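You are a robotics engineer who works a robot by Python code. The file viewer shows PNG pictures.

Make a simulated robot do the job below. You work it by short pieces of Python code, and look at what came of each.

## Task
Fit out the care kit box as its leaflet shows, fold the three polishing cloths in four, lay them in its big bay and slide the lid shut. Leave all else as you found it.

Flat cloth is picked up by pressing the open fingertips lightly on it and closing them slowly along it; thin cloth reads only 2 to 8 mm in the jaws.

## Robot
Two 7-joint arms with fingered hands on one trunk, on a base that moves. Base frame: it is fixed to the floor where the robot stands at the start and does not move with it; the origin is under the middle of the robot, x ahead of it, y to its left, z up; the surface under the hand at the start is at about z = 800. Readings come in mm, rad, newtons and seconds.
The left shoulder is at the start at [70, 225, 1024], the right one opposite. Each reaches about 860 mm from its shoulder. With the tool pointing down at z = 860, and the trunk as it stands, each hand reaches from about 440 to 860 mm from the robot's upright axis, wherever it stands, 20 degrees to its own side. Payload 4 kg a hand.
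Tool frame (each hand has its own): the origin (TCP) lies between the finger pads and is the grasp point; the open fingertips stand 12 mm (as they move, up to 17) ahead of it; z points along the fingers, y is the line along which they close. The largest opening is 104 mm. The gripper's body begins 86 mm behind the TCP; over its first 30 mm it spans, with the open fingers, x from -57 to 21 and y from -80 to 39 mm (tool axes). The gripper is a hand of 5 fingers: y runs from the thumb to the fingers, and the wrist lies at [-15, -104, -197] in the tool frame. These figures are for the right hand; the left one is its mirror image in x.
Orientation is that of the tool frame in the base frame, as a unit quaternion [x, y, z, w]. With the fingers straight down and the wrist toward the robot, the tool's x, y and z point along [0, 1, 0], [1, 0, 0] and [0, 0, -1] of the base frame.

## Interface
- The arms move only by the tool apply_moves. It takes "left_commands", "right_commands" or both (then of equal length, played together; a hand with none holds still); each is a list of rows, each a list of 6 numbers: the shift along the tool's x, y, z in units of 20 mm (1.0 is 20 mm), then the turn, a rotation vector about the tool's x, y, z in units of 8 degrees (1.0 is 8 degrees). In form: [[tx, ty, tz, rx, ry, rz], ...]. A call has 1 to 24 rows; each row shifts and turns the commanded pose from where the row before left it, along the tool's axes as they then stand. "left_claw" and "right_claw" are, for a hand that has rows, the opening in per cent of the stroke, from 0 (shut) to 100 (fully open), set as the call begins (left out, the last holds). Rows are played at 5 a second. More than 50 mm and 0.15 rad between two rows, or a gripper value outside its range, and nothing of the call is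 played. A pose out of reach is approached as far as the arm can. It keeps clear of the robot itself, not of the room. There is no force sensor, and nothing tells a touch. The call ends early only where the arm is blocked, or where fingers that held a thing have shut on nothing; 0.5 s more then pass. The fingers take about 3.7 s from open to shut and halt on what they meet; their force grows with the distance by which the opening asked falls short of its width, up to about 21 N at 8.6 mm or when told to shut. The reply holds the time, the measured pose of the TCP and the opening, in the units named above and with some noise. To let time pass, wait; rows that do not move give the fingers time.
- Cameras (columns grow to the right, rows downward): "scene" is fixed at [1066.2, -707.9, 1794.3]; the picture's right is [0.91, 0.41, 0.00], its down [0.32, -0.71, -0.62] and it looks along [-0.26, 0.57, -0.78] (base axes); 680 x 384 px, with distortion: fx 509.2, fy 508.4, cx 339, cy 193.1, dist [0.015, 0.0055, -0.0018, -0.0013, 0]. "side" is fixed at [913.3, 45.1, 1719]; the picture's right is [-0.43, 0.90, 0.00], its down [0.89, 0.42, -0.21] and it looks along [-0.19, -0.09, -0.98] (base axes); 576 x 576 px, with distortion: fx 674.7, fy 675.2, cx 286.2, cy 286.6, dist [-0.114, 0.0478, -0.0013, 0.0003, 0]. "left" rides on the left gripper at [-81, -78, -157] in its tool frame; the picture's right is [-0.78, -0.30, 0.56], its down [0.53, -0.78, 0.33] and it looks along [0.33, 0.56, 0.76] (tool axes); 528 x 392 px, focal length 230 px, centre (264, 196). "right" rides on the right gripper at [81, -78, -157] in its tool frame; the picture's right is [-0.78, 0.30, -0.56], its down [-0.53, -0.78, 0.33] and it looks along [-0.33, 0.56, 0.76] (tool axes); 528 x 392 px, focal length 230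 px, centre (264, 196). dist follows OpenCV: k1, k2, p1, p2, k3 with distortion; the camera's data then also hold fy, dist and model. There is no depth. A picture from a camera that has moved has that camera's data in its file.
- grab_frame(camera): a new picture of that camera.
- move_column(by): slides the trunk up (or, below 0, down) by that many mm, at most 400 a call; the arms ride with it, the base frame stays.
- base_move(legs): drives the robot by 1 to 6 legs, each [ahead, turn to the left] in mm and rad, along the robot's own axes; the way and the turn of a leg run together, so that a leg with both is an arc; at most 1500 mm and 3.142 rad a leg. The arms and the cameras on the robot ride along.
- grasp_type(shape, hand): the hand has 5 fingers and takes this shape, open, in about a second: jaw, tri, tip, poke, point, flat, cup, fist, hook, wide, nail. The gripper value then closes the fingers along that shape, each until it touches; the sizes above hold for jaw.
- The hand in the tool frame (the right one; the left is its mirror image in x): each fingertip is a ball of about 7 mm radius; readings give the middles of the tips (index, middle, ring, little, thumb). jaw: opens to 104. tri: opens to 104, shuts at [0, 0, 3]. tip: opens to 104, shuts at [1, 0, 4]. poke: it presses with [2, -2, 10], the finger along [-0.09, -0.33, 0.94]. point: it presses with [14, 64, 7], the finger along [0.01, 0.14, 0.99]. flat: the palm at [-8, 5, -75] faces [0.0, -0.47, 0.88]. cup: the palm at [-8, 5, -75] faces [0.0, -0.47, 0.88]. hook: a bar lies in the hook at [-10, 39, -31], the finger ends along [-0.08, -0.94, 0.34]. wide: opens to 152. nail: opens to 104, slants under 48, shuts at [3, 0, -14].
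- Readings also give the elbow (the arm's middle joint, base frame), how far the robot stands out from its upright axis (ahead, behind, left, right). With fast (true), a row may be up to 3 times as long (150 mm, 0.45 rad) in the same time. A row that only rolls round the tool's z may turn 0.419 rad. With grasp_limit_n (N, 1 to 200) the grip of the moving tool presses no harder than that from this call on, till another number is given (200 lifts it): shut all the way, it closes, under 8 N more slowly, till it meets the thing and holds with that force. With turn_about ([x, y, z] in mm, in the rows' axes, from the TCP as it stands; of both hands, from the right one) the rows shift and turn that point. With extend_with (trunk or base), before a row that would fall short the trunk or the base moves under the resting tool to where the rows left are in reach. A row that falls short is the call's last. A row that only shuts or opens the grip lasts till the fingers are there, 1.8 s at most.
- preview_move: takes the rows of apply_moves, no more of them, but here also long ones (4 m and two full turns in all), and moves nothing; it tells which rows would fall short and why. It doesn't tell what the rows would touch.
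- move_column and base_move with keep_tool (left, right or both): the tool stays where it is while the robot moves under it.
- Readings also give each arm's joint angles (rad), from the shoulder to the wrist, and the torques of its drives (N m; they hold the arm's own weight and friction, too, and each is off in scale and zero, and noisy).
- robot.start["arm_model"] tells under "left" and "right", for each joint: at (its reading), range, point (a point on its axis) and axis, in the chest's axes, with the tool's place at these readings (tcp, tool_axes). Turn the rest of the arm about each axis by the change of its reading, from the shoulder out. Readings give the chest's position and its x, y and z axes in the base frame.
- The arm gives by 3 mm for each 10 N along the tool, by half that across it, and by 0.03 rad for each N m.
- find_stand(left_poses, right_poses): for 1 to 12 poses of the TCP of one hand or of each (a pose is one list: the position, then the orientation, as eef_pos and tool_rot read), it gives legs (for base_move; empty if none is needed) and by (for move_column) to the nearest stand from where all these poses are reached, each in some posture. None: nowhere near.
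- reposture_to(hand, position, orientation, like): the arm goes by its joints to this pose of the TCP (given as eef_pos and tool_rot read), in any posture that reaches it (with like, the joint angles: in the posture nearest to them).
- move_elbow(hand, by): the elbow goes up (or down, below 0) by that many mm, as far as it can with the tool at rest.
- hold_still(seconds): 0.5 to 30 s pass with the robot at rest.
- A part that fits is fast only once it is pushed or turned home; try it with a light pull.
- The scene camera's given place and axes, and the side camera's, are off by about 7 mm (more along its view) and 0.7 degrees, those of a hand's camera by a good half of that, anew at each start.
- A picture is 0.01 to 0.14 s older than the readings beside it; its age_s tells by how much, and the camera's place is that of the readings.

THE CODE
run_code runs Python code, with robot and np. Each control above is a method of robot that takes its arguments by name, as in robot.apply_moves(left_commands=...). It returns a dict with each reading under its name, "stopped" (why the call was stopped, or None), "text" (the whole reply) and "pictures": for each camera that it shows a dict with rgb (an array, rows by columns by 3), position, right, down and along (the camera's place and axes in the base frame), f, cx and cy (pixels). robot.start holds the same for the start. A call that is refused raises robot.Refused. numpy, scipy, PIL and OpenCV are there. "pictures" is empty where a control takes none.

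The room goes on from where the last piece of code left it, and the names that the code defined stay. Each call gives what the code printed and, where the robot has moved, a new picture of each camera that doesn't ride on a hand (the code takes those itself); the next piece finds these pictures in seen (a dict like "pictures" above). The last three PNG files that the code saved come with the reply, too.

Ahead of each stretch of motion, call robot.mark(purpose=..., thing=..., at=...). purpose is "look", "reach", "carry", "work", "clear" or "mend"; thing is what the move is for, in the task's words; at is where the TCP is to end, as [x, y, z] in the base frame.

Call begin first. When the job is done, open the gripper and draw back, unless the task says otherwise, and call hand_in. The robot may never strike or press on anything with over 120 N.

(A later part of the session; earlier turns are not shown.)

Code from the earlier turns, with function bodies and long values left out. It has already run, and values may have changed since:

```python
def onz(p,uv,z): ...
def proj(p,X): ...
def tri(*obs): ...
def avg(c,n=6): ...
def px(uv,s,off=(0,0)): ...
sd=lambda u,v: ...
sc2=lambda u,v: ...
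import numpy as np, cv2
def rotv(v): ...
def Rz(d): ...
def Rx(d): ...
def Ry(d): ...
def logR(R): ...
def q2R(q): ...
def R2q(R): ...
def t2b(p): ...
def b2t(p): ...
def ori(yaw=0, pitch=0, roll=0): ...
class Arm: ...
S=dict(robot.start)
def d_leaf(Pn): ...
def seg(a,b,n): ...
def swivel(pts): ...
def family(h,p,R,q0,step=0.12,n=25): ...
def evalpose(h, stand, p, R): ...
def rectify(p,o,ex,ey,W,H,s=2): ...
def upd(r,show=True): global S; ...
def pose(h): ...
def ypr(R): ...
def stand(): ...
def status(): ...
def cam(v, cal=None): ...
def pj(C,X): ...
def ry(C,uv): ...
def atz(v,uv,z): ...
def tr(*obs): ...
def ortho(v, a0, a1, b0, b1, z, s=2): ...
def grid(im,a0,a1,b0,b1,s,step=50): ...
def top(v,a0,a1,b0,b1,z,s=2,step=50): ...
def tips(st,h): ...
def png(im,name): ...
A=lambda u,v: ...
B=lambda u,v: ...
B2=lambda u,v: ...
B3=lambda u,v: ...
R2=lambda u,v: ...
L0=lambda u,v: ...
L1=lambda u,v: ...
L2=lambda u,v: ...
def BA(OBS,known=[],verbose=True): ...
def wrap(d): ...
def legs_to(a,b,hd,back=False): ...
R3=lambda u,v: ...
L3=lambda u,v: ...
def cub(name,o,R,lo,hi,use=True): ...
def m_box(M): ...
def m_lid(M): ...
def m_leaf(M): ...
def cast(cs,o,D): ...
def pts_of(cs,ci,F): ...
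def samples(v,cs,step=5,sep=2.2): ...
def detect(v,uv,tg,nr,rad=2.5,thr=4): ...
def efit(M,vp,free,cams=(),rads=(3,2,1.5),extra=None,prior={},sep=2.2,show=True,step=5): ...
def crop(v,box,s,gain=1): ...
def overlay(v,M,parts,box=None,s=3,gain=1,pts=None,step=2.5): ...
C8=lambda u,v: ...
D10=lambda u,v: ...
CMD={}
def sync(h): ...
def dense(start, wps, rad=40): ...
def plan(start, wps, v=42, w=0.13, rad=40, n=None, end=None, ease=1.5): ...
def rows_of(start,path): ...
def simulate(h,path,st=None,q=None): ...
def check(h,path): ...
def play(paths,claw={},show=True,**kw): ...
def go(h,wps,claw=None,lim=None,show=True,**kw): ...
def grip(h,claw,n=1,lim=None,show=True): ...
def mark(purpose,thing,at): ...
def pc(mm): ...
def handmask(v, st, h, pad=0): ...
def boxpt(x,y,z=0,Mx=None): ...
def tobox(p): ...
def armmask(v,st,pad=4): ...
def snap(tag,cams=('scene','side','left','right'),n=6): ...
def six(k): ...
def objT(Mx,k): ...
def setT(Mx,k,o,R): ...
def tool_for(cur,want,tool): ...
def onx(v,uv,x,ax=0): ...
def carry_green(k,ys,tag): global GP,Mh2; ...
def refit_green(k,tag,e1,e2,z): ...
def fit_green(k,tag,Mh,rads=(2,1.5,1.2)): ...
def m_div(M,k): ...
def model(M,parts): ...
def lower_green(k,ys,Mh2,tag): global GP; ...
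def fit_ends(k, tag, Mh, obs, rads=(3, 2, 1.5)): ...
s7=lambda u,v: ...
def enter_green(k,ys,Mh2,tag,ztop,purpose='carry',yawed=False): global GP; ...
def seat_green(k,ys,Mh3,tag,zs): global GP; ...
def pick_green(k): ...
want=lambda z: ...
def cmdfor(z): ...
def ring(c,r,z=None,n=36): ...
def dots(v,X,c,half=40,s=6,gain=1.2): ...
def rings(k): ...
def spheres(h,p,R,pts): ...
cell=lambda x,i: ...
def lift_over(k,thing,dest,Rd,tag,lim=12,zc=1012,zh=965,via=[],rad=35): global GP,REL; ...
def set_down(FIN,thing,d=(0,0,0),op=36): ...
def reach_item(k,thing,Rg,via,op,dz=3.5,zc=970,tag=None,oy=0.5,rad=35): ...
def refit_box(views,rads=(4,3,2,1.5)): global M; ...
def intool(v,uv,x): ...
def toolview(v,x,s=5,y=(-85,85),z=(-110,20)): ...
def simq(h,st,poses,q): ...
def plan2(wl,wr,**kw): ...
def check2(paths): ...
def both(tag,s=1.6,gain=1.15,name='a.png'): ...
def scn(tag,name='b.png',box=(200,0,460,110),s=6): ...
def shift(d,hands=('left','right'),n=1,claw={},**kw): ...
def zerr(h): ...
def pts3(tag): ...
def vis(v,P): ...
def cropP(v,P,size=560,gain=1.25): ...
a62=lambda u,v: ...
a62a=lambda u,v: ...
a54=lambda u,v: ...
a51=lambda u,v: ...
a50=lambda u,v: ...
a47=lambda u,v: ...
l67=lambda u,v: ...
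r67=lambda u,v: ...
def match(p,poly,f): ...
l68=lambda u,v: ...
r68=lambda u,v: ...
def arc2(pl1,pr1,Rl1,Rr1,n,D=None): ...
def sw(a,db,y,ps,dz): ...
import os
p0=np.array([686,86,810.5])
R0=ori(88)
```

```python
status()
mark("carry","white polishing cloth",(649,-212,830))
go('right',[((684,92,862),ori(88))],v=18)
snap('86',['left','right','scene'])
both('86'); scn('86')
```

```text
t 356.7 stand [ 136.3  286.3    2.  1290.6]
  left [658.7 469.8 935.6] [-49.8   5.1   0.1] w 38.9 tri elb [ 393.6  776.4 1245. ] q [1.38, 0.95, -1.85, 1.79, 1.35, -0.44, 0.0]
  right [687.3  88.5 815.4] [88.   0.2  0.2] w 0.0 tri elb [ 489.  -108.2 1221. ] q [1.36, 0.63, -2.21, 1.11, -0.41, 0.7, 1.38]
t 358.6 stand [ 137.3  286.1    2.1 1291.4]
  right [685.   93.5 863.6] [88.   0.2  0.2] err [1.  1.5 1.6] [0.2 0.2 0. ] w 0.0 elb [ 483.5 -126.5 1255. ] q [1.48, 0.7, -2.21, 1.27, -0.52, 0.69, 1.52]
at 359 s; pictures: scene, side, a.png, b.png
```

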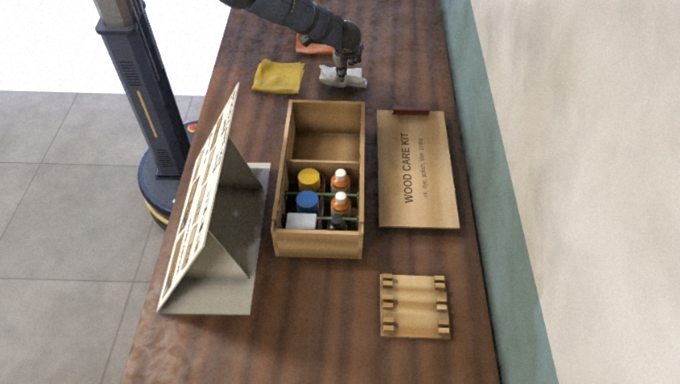

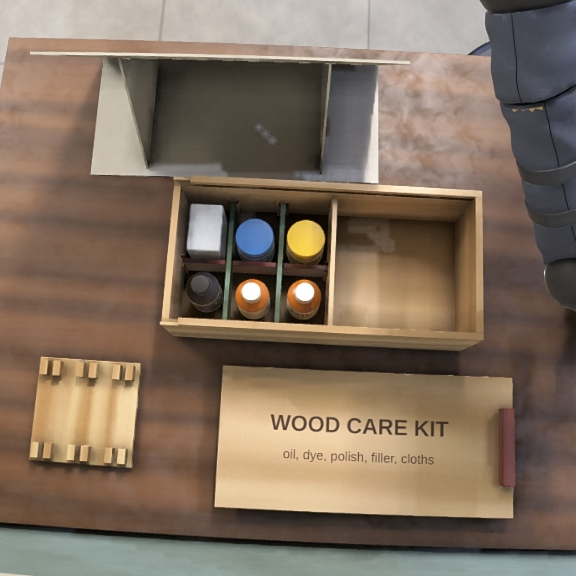

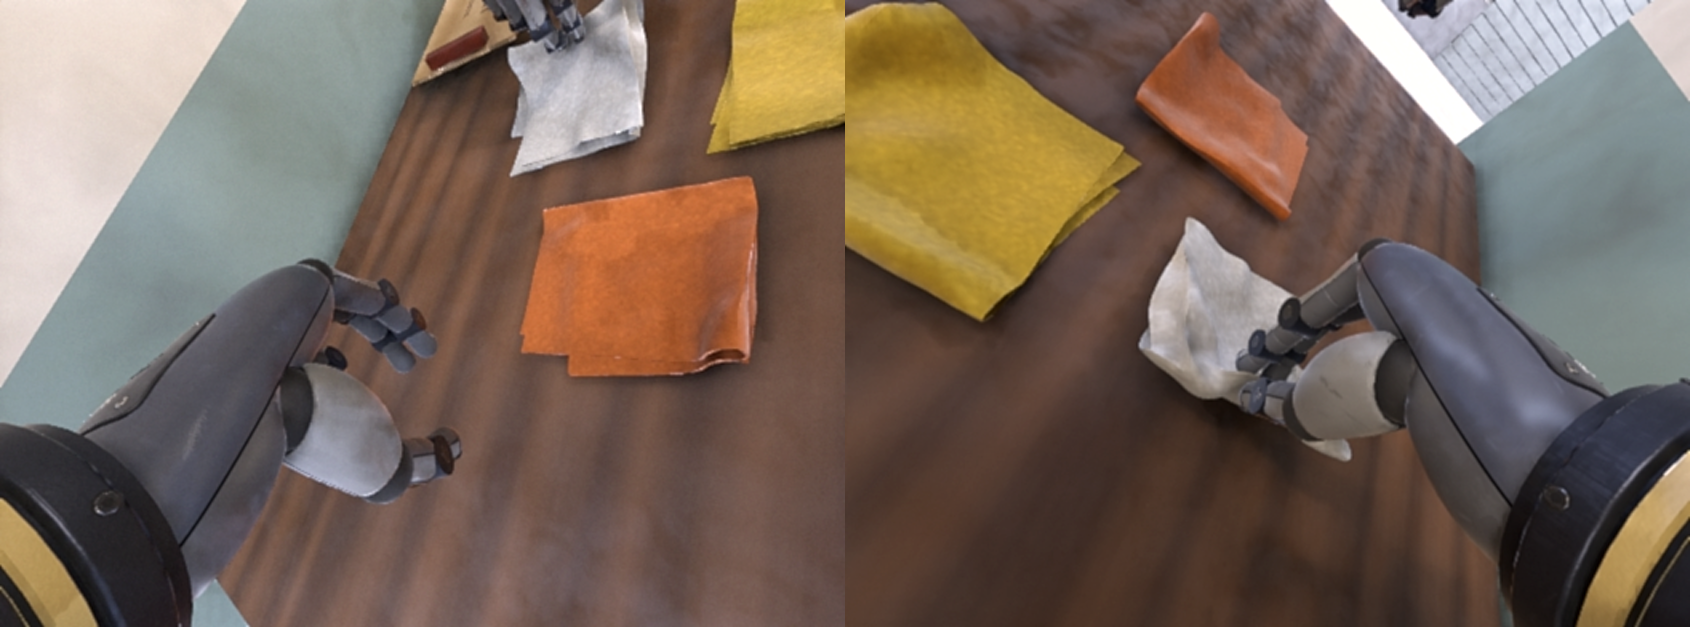

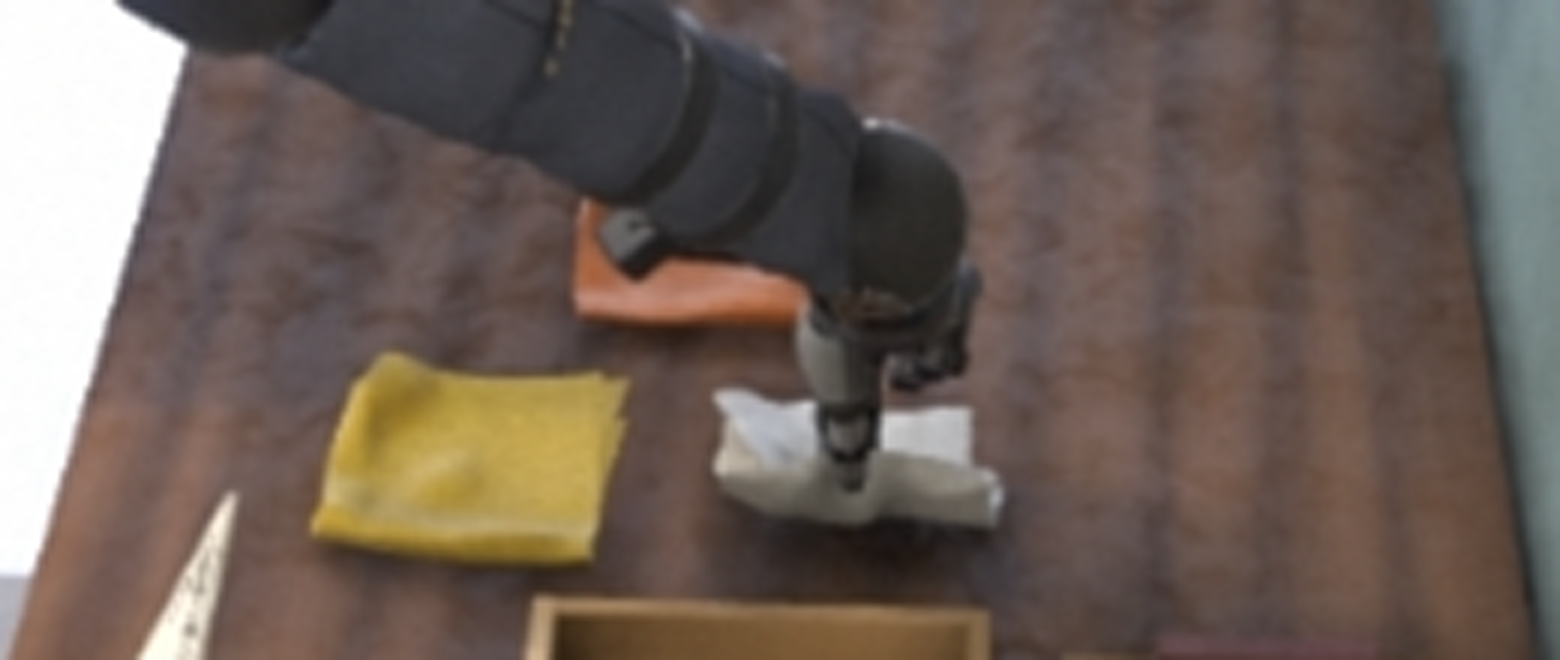

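```python
path=plan(CMD['right'],[((678,100,935),ori(88)),((660,45,1000),ori(89,-4))],v=28)
check('right',path)
play({'right':path})
snap('87',['left','right','scene','side'])
both('87'); scn('87')
```

```text
sim right rows 8 ikerr 0.000 leaflet 138 swivel 121..123 (end 121) reach 535 limit 0.18 q [1.93, 0.89, -2.39, 1.58, -0.65, 0.82, 1.75]
preview: every row is in reach
t 360.7 stand [ 137.4  285.8    2.1 1290.5]
  right [ 661.6   45.5 1001.2] [88.7 -3.7  0.1] err [1.6 0.5 1.2] [ 0.3  0.1 -0.3] w 0.0 elb [ 426.4 -188.3 1326. ] q [1.8, 0.95, -2.17, 1.58, -0.82, 0.9, 1.86]
at 364 s; pictures: scene, side, a.png, b.png
```

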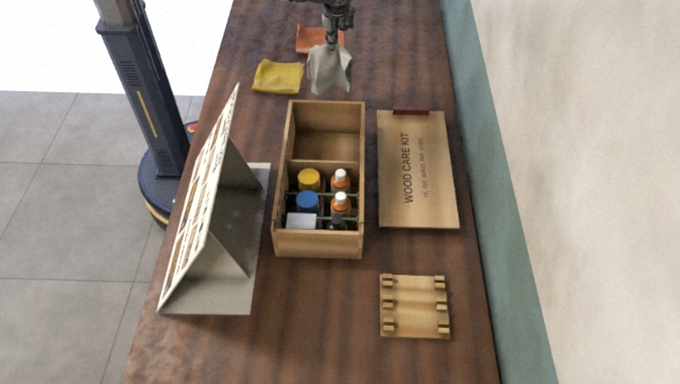

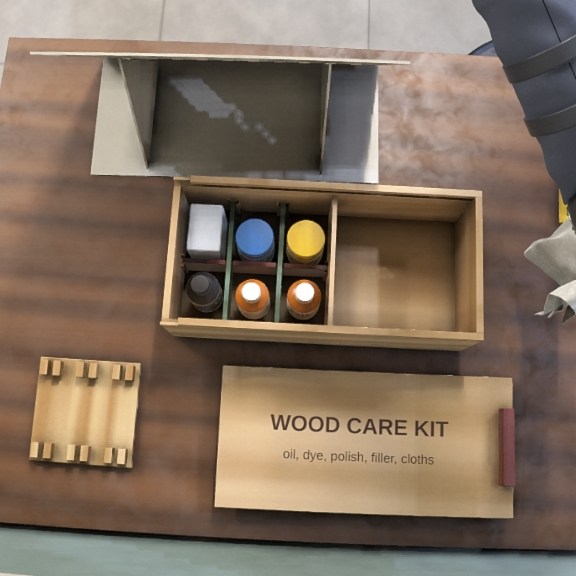

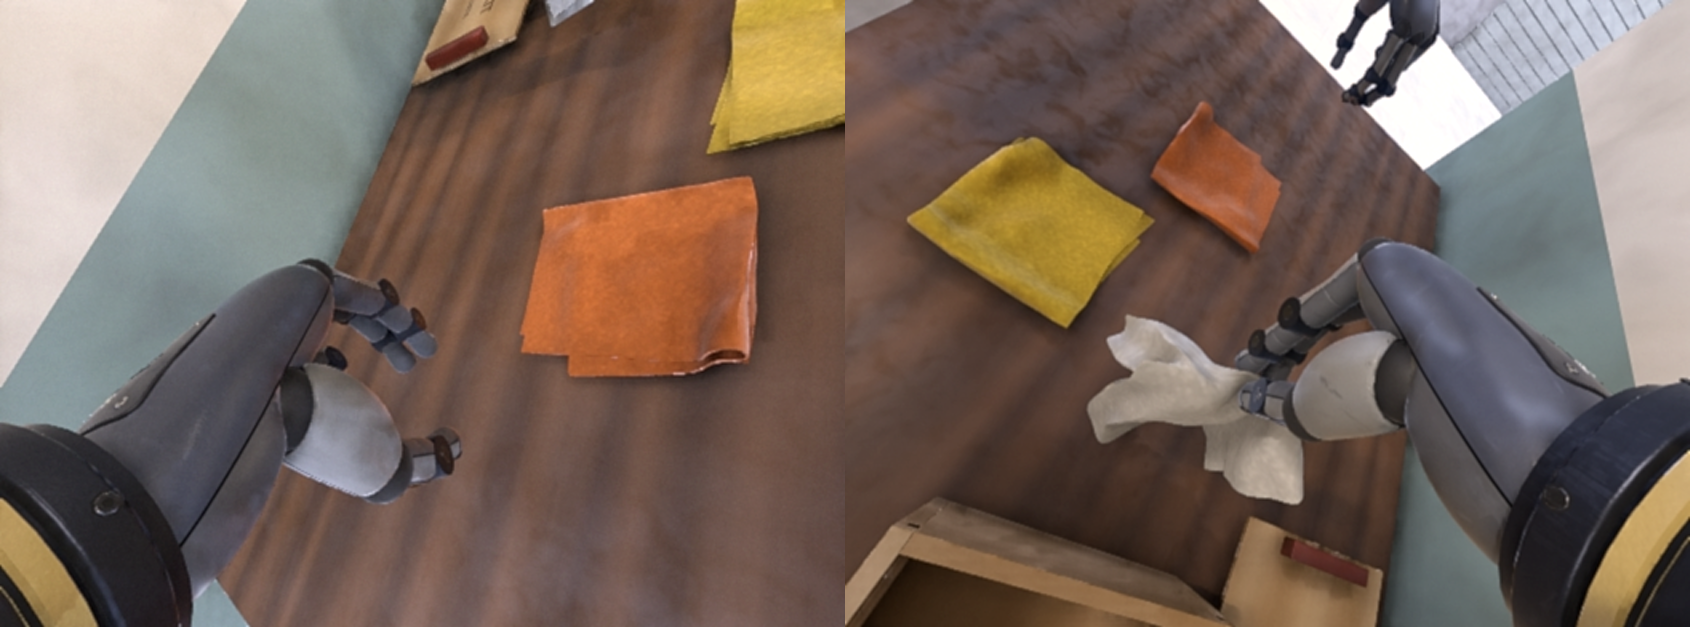

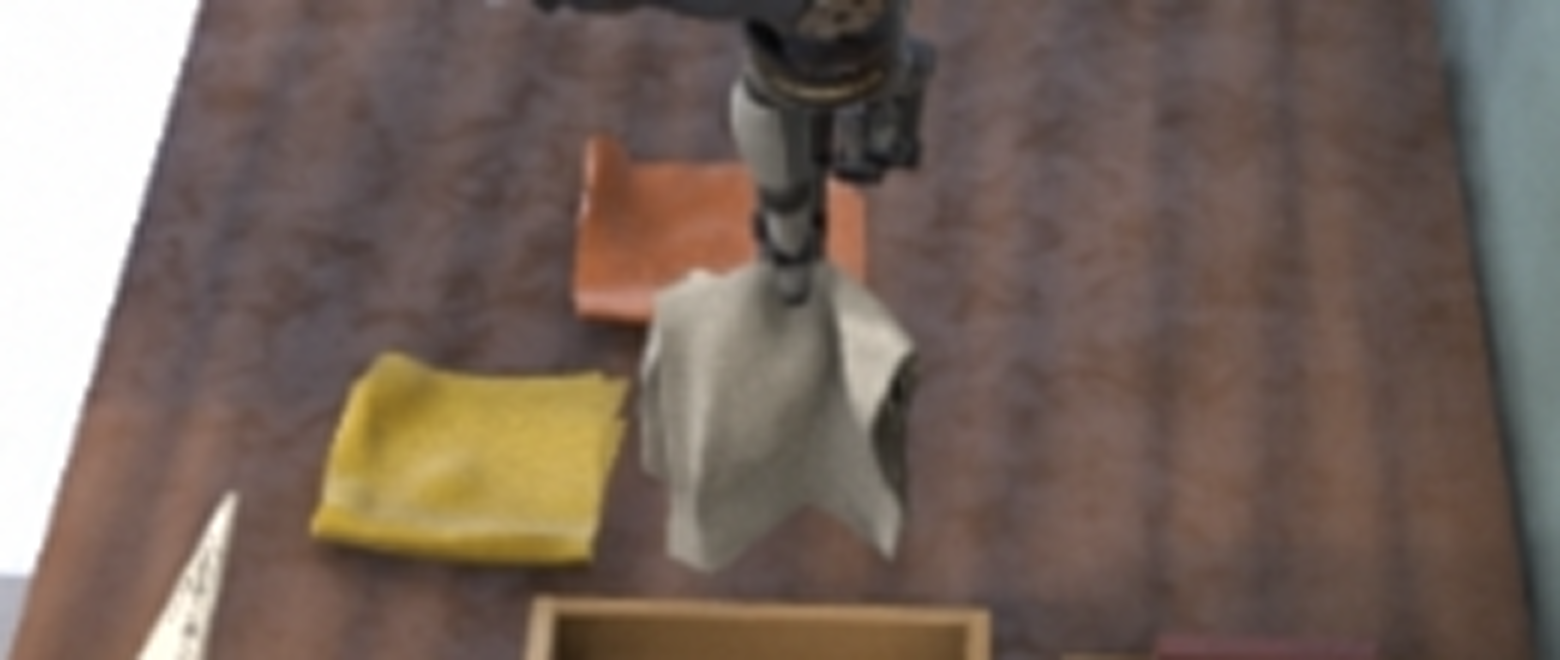

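```python
a=crop('87_side',(490,190,576,350),6,1.1)
b=crop('87_right',(130,170,310,330),6,1.1)
png(np.hstack([a,b]),'a.png')
png(crop('87_scene',(290,25,370,105),12,1.1),'b.png')
import inspect
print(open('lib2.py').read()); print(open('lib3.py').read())
```

```text
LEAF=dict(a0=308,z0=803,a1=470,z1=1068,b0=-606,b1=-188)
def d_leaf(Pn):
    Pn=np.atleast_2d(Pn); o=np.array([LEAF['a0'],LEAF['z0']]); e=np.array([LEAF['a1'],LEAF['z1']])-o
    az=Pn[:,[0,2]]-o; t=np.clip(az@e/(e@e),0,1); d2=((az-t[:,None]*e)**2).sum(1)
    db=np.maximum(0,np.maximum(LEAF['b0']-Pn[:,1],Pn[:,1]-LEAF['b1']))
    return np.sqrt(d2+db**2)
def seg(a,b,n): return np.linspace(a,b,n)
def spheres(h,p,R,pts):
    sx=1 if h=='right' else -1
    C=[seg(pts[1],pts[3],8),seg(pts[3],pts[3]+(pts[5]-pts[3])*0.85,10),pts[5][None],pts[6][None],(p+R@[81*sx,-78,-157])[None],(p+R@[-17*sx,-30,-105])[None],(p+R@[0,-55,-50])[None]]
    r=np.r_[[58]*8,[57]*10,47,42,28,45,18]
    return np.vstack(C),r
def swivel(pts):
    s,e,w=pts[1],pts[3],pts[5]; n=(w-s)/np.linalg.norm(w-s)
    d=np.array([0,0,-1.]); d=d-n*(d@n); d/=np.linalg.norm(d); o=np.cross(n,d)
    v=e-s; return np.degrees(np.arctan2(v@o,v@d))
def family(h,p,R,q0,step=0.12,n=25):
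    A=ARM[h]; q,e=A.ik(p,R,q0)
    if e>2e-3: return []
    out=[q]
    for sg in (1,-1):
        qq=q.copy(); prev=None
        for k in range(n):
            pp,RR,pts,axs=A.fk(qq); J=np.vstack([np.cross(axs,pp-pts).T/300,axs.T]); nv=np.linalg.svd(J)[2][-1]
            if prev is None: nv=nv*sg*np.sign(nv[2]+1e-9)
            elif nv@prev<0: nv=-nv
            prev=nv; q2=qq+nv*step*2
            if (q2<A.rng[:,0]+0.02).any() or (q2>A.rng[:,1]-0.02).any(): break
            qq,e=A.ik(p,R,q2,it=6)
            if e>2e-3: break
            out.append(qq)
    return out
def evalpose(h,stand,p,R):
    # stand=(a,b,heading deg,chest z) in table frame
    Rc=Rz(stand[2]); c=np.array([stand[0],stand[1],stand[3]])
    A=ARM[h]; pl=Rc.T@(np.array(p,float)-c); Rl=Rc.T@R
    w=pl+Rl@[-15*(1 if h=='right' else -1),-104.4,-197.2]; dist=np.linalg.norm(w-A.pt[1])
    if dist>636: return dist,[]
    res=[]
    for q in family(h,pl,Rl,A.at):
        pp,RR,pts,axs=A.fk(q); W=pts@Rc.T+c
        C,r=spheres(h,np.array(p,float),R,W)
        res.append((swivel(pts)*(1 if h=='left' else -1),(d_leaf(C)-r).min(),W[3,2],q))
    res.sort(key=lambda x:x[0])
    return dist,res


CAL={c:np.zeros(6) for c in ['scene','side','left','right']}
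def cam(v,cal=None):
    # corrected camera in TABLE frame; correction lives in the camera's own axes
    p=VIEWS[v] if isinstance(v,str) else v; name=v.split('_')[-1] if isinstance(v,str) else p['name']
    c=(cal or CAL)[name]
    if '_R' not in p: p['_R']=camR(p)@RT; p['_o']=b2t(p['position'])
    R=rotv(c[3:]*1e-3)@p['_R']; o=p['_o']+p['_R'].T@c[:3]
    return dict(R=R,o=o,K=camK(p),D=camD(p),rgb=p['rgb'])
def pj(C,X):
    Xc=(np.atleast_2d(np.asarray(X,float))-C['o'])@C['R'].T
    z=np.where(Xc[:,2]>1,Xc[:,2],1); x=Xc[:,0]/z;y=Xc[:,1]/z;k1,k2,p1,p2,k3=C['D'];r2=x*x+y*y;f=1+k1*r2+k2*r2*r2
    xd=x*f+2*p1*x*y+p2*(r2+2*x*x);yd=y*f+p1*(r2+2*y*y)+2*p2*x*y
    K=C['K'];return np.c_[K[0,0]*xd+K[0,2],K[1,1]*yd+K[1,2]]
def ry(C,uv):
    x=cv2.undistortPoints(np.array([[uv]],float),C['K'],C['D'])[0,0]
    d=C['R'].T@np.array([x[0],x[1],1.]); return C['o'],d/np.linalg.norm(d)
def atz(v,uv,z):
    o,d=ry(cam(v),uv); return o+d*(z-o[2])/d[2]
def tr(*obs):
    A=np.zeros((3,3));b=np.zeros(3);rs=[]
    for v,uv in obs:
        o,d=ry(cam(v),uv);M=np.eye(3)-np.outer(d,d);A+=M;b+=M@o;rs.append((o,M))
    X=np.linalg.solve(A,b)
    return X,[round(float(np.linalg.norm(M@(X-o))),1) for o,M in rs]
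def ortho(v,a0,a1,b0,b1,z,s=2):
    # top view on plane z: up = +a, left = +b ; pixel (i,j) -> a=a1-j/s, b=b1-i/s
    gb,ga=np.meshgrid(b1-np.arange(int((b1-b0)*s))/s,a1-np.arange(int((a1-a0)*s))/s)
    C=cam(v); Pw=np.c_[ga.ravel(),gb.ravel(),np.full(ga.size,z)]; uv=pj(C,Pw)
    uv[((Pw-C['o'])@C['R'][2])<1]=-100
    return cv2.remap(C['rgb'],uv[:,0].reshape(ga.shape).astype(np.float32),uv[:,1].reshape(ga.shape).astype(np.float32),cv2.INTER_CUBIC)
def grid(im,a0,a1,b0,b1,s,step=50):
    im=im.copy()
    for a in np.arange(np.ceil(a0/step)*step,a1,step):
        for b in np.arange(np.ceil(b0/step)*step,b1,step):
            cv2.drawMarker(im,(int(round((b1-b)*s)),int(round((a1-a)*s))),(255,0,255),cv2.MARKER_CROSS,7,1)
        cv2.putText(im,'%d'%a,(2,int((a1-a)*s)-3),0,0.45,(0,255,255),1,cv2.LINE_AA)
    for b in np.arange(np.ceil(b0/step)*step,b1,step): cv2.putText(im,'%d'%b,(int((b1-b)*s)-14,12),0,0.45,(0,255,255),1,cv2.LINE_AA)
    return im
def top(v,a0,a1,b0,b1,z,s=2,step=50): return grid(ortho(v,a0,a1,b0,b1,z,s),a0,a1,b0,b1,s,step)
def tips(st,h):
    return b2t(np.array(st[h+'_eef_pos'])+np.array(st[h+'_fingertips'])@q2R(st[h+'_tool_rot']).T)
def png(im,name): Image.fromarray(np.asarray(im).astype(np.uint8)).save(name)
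at 364 s; pictures: a.png, b.png
```

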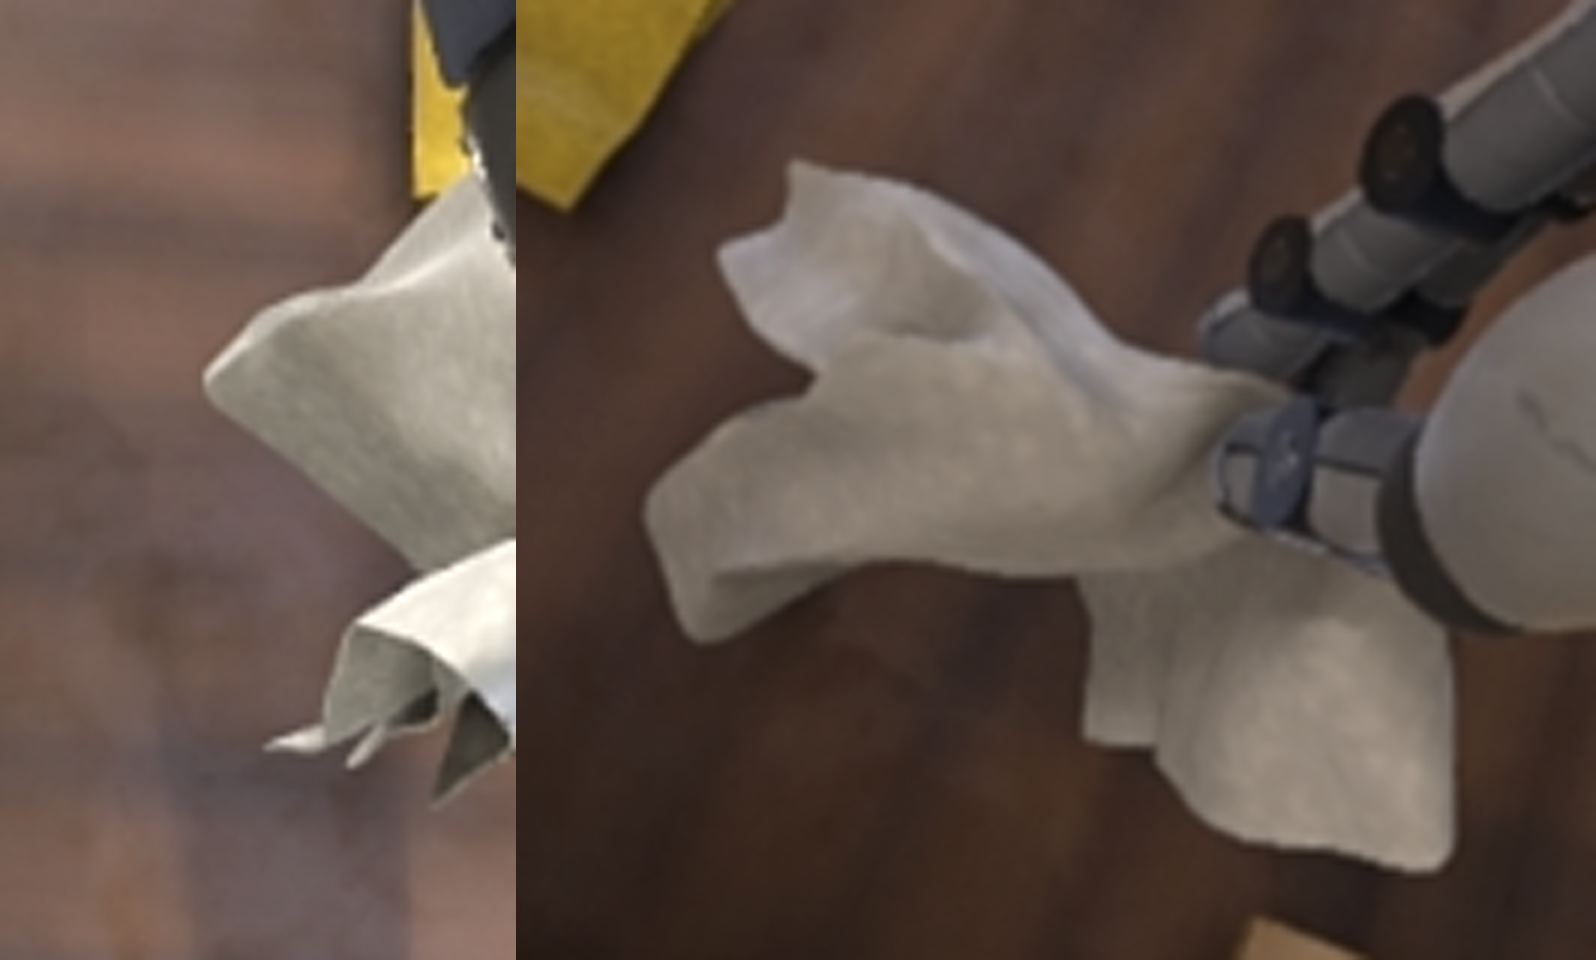

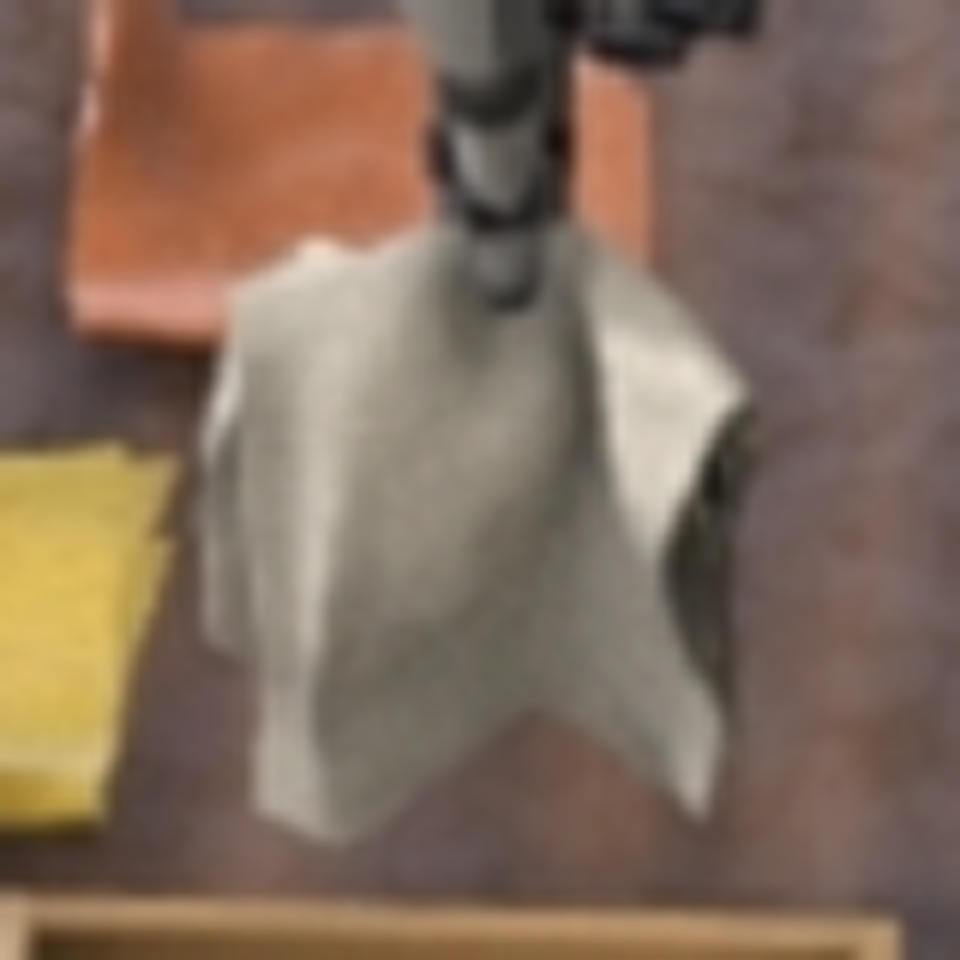

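```python
sc_=lambda x,y:('87_scene',(290+x/12-.5,25+y/12-.5))
sd_=lambda x,y:('87_side',(490+x/6-.5,190+y/6-.5))
rr_=lambda x,y:('87_right',(130+(x-516)/6-.5,170+y/6-.5))
print('far bottom',tr(sc_(705,815),sd_(265,745)),tr(sc_(705,815),sd_(265,745),rr_(1087,738)))
print('near bottom',tr(sc_(335,840),sd_(205,378)),tr(sc_(335,840),sd_(205,378),rr_(700,642)))
print('far ridge',tr(sc_(748,400),sd_(355,625),rr_(1448,865)))
print('near ridge',tr(sc_(235,300),rr_(860,335)))
print('near +b',tr(sc_(205,440),rr_(795,160)), tr(sc_(215,645),rr_(718,252)))
```

```text
far bottom (array([705.3,   6.7, 872. ]), [0.6, 0.6]) (array([705. ,   7.5, 870.9]), [0.9, 0.5, 0.4])
near bottom (array([622.9,  -3.7, 871.3]), [0.1, 0.1]) (array([623.6,  -4.6, 872.7]), [0.7, 0.5, 0.8])
far ridge (array([708.2, -10. , 994.1]), [5.4, 11.4, 8.5])
near ridge (array([604.5,  25. , 993.9]), [0.3, 0.3])
near +b (array([591.5,  65.6, 926.7]), [0.6, 0.6]) (array([591.2,  61.1, 872.7]), [0.8, 0.8])
at 364 s; pictures: none, as the robot has not moved
```

```python
wps=[((646,-100,992),ori(89.4,-10)),((645,-180,905),ori(89.4,-16)),((645,-216,838),ori(89.4,-16))]
path=plan(CMD['right'],wps,v=24,end=(30,10))
ok=check('right',path)
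print(len(path))
```

```text
sim right rows 18 ikerr 0.000 leaflet 61 swivel 112..130 (end 130) reach 599 limit 0.32 q [1.35, 0.98, -2.17, 0.86, -0.68, 1.04, 1.14]
preview: every row is in reach
18
at 364 s; pictures: scene, side
```

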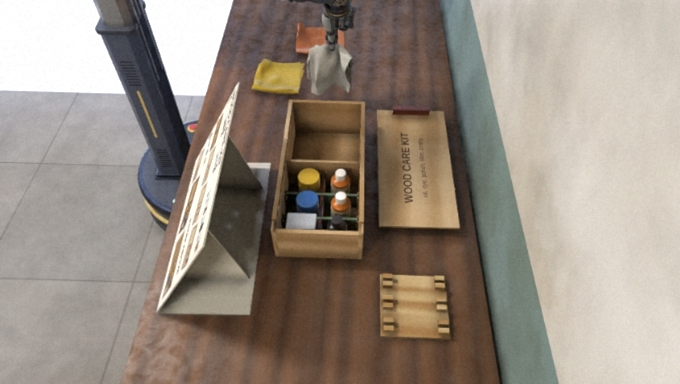

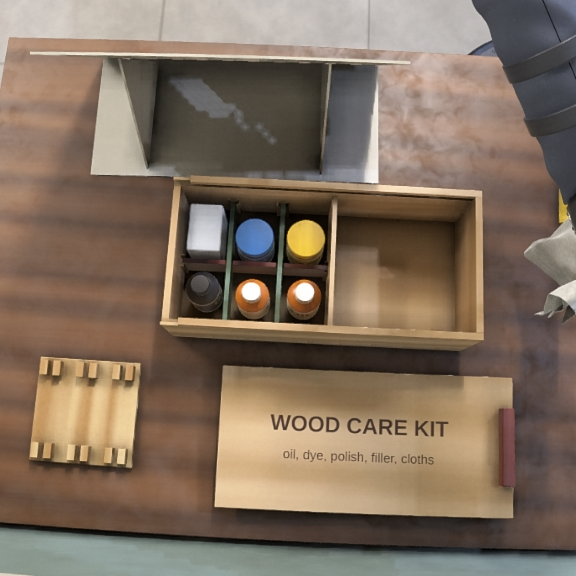

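```python
play({'right':path})
snap('88',['right','scene','side'])
a=crop('88_side',(320,170,500,350),4,1.15); b=crop('88_right',(60,110,420,392),2.553,1.2)
h=min(a.shape[0],b.shape[0]); png(np.hstack([a[:h],b[:h]]),'a.png')
```

```text
t 368.0 stand [ 137.2  285.8    2.1 1291.5]
  right [ 645.5 -214.9  839.5] [ 89.5 -16.1   0.3] err [0.5 1.1 1.5] [-0.1  0.3 -0. ] w 0.0 elb [ 411.6 -195.2 1232. ] q [1.31, 0.99, -2.06, 0.86, -0.76, 1.06, 1.17]
at 368 s; pictures: scene, side, a.png
```

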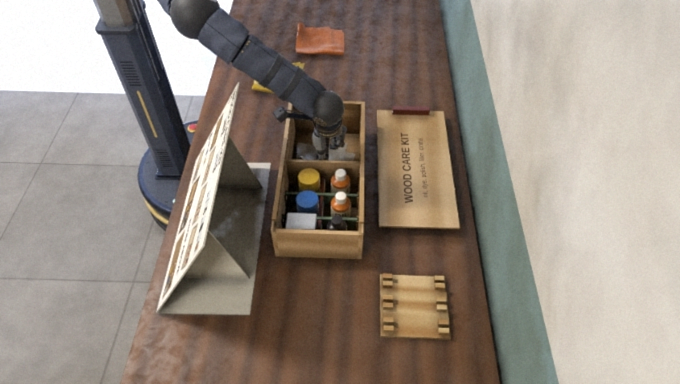

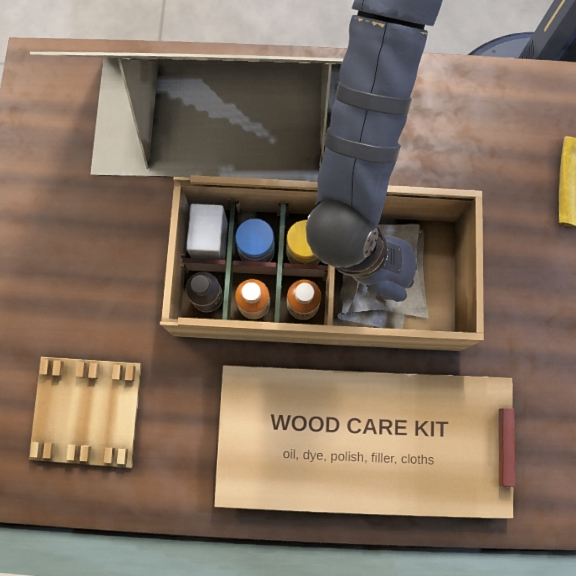

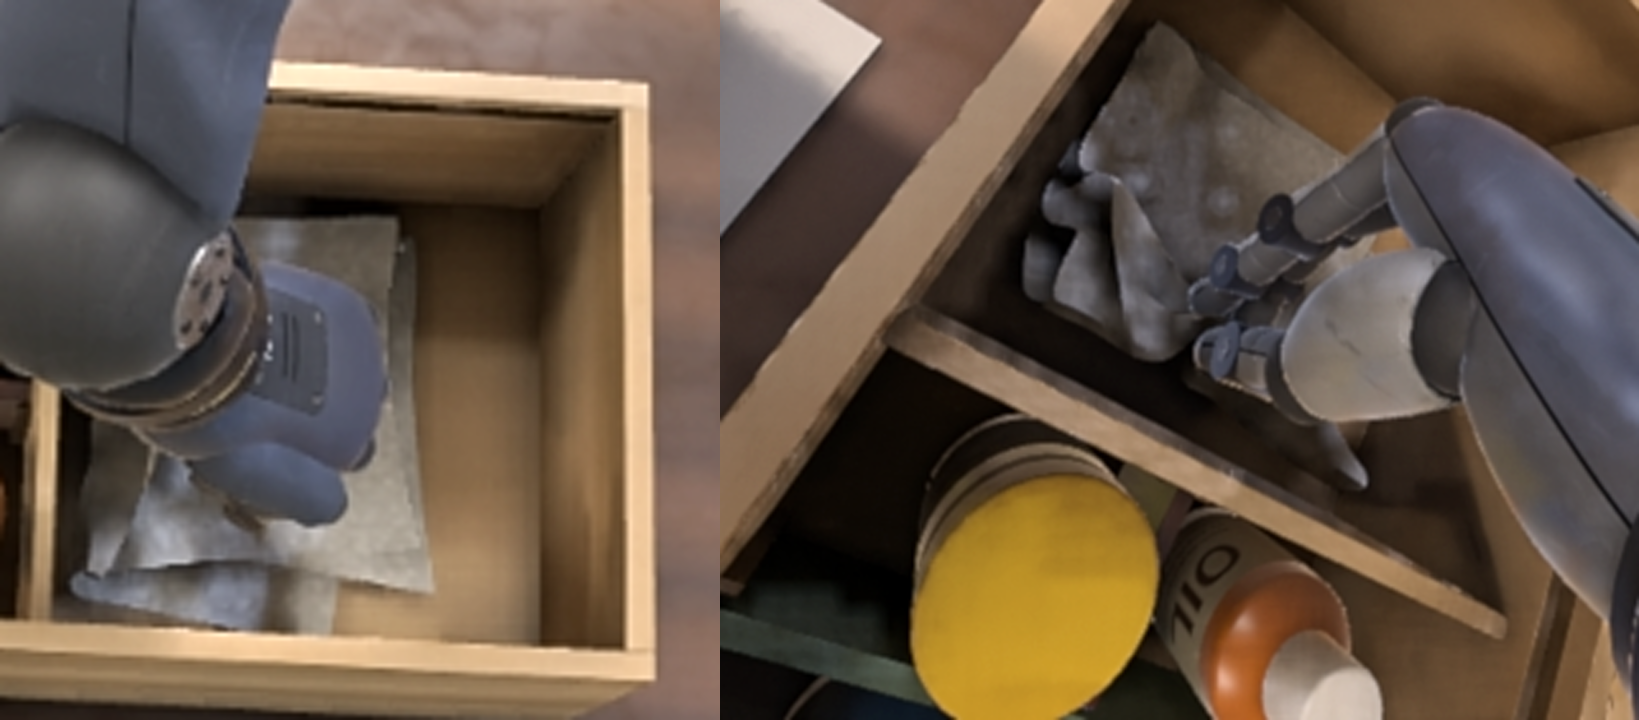

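```python
def gn(im,g): return np.clip(im.astype(float)*g,0,255).astype(np.uint8)
a=gn(top('88_side',540,760,-280,-60,812,s=3.5,step=25),1.3); b=gn(top('88_right',540,760,-280,-60,812,s=3.5,step=25),1.8)
png(np.hstack([a,b]),'a.png')
png(crop('88_right',(160,110,350,320),5,2.0),'b.png')
png(crop('88_scene',(280,95,375,175),10,1.4),'c.png')
```

```text
at 368 s; pictures: a.png, b.png, c.png
```

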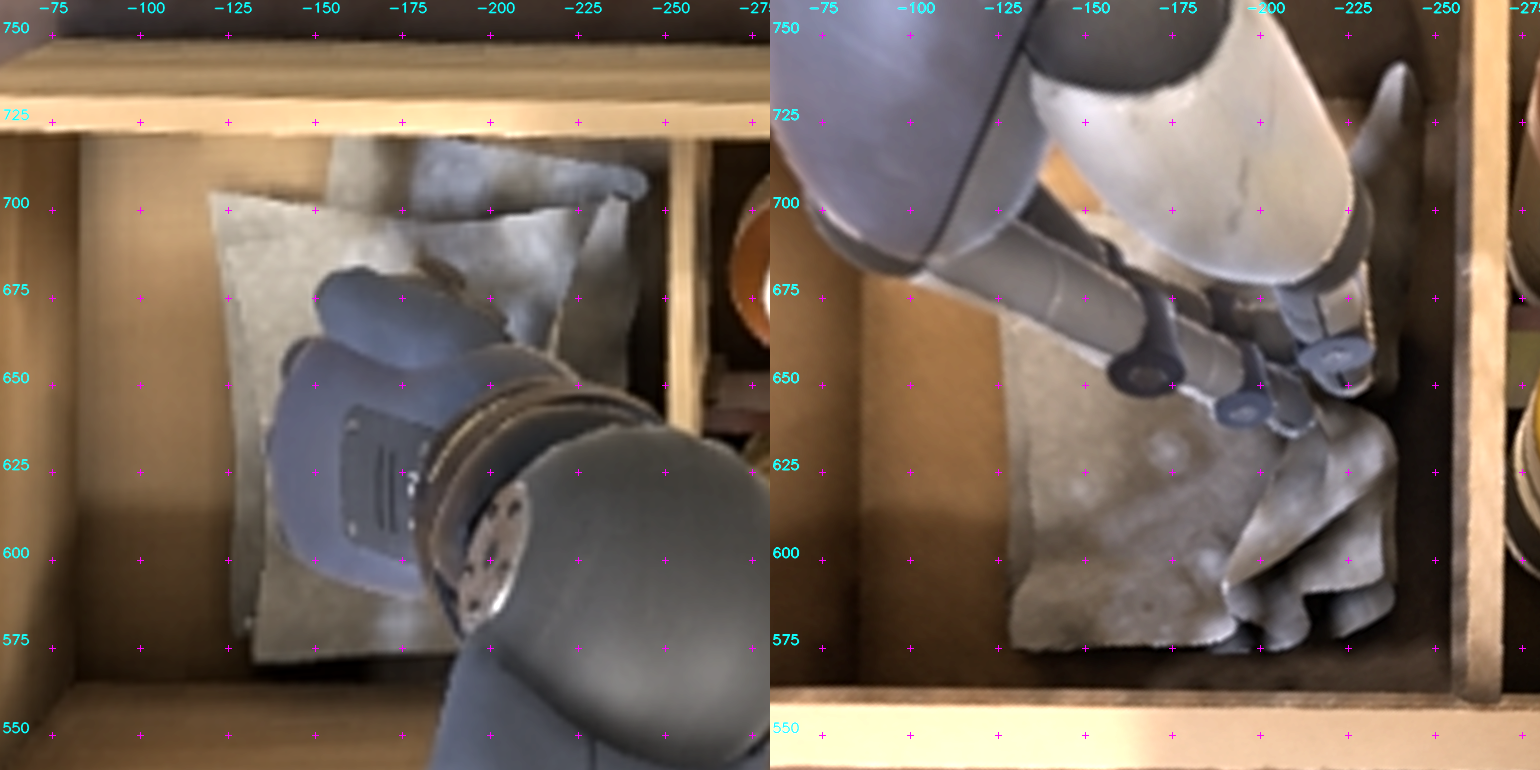

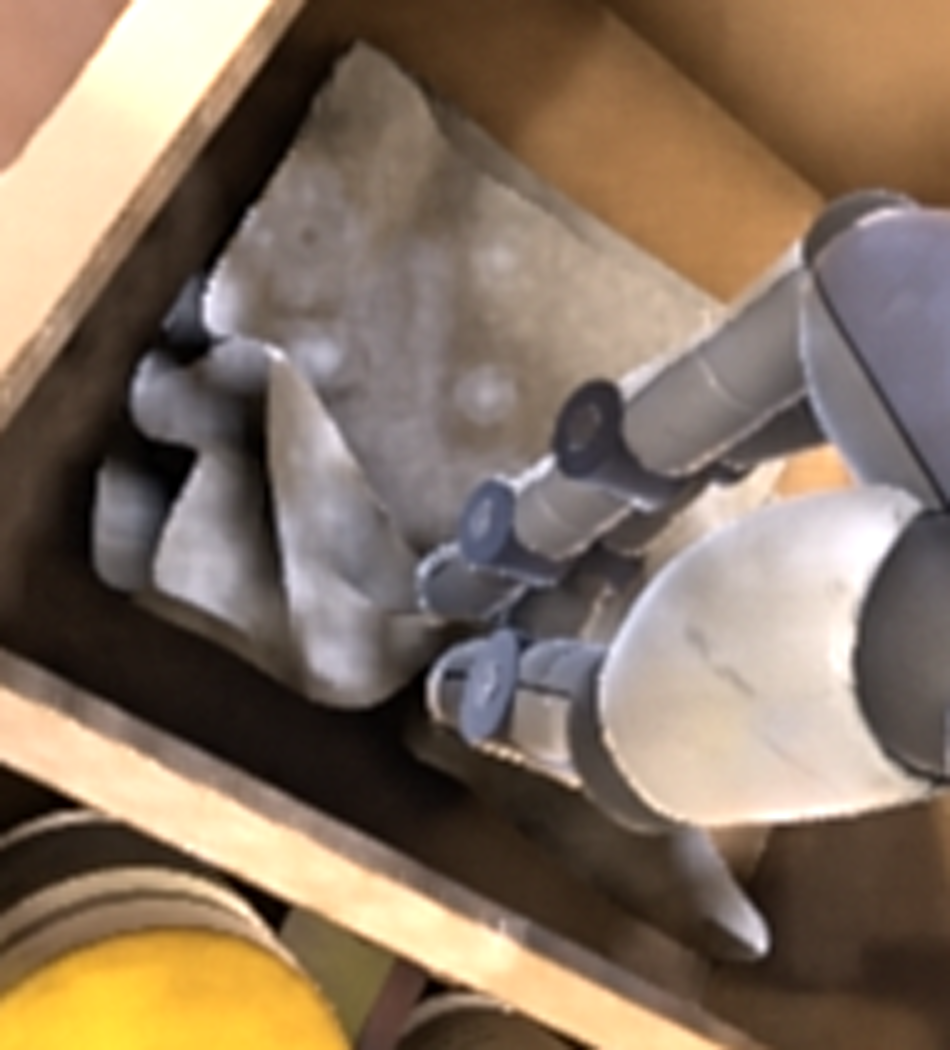

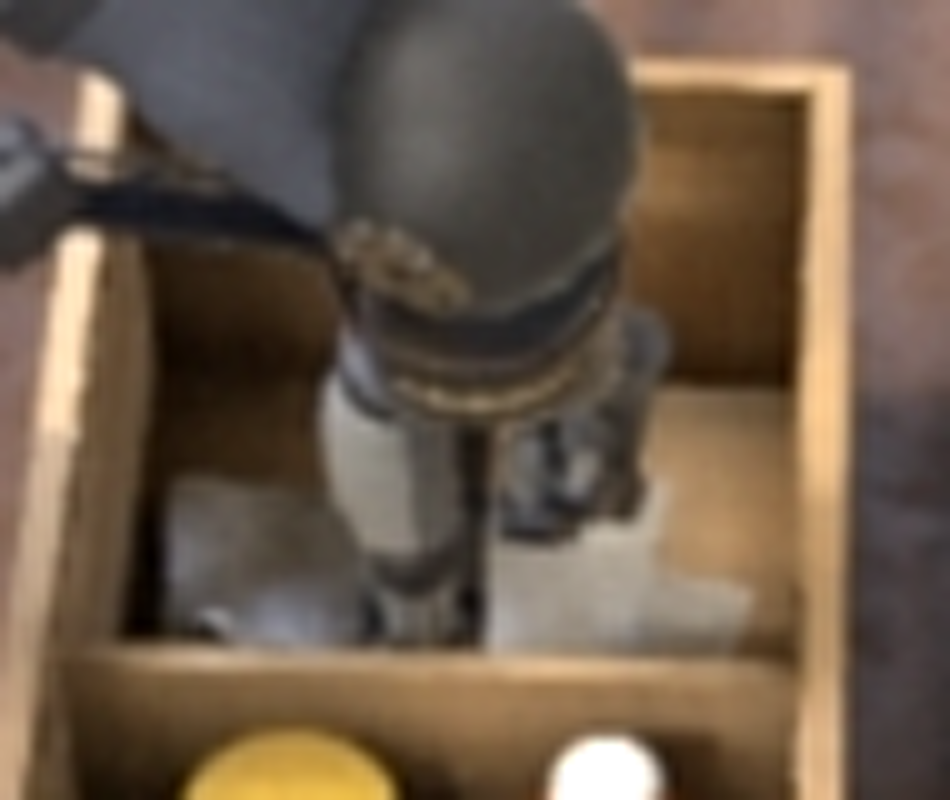

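```python
mark("mend","white polishing cloth",(645,-110,828))
wps=[((645,-218,915),ori(89.4,-18),30),((645,-256,953),ori(89.4,-20))]
path=plan(CMD['right'],wps,v=22)
ok=check('right',path)
nxt=plan(path[-1],[((645,-215,926),ori(89.4,-16)),((645,-155,872),ori(89.4,-2)),((645,-112,828),ori(89.4,14))],v=18)
simulate('right',path+nxt)
if ok:
    play({'right':path})
    snap('89',['right','scene','side'])
    a=crop('89_side',(290,170,470,350),4,1.15); b=crop('89_right',(60,110,420,392),2.553,1.4)
    h=min(a.shape[0],b.shape[0]); png(np.hstack([a[:h],b[:h]]),'a.png')
    png(crop('89_scene',(270,95,375,195),9,1.3),'c.png')
```

```text
sim right rows 8 ikerr 0.000 leaflet 61 swivel 116..125 (end 116) reach 597 limit 0.44 q [1.63, 1.14, -2.12, 1.02, -0.96, 1.23, 1.31]
preview: every row is in reach
sim right rows 21 ikerr 0.000 leaflet 14 swivel 116..125 (end 123) reach 625 limit 0.44 q [1.06, 0.85, -1.85, 0.58, -0.3, 1.38, 0.89]
t 370.0 stand [ 137.3  285.8    2.1 1290.5]
  right [ 645.7 -255.5  953.9] [ 89.6 -19.8   0.2] err [0.7 0.5 0.9] [0.2 0.2 0.1] w 0.0 elb [ 380.8 -222.4 1293. ] q [1.66, 1.13, -2.16, 1.02, -0.94, 1.23, 1.31]
at 371 s; pictures: scene, side, a.png, c.png
```

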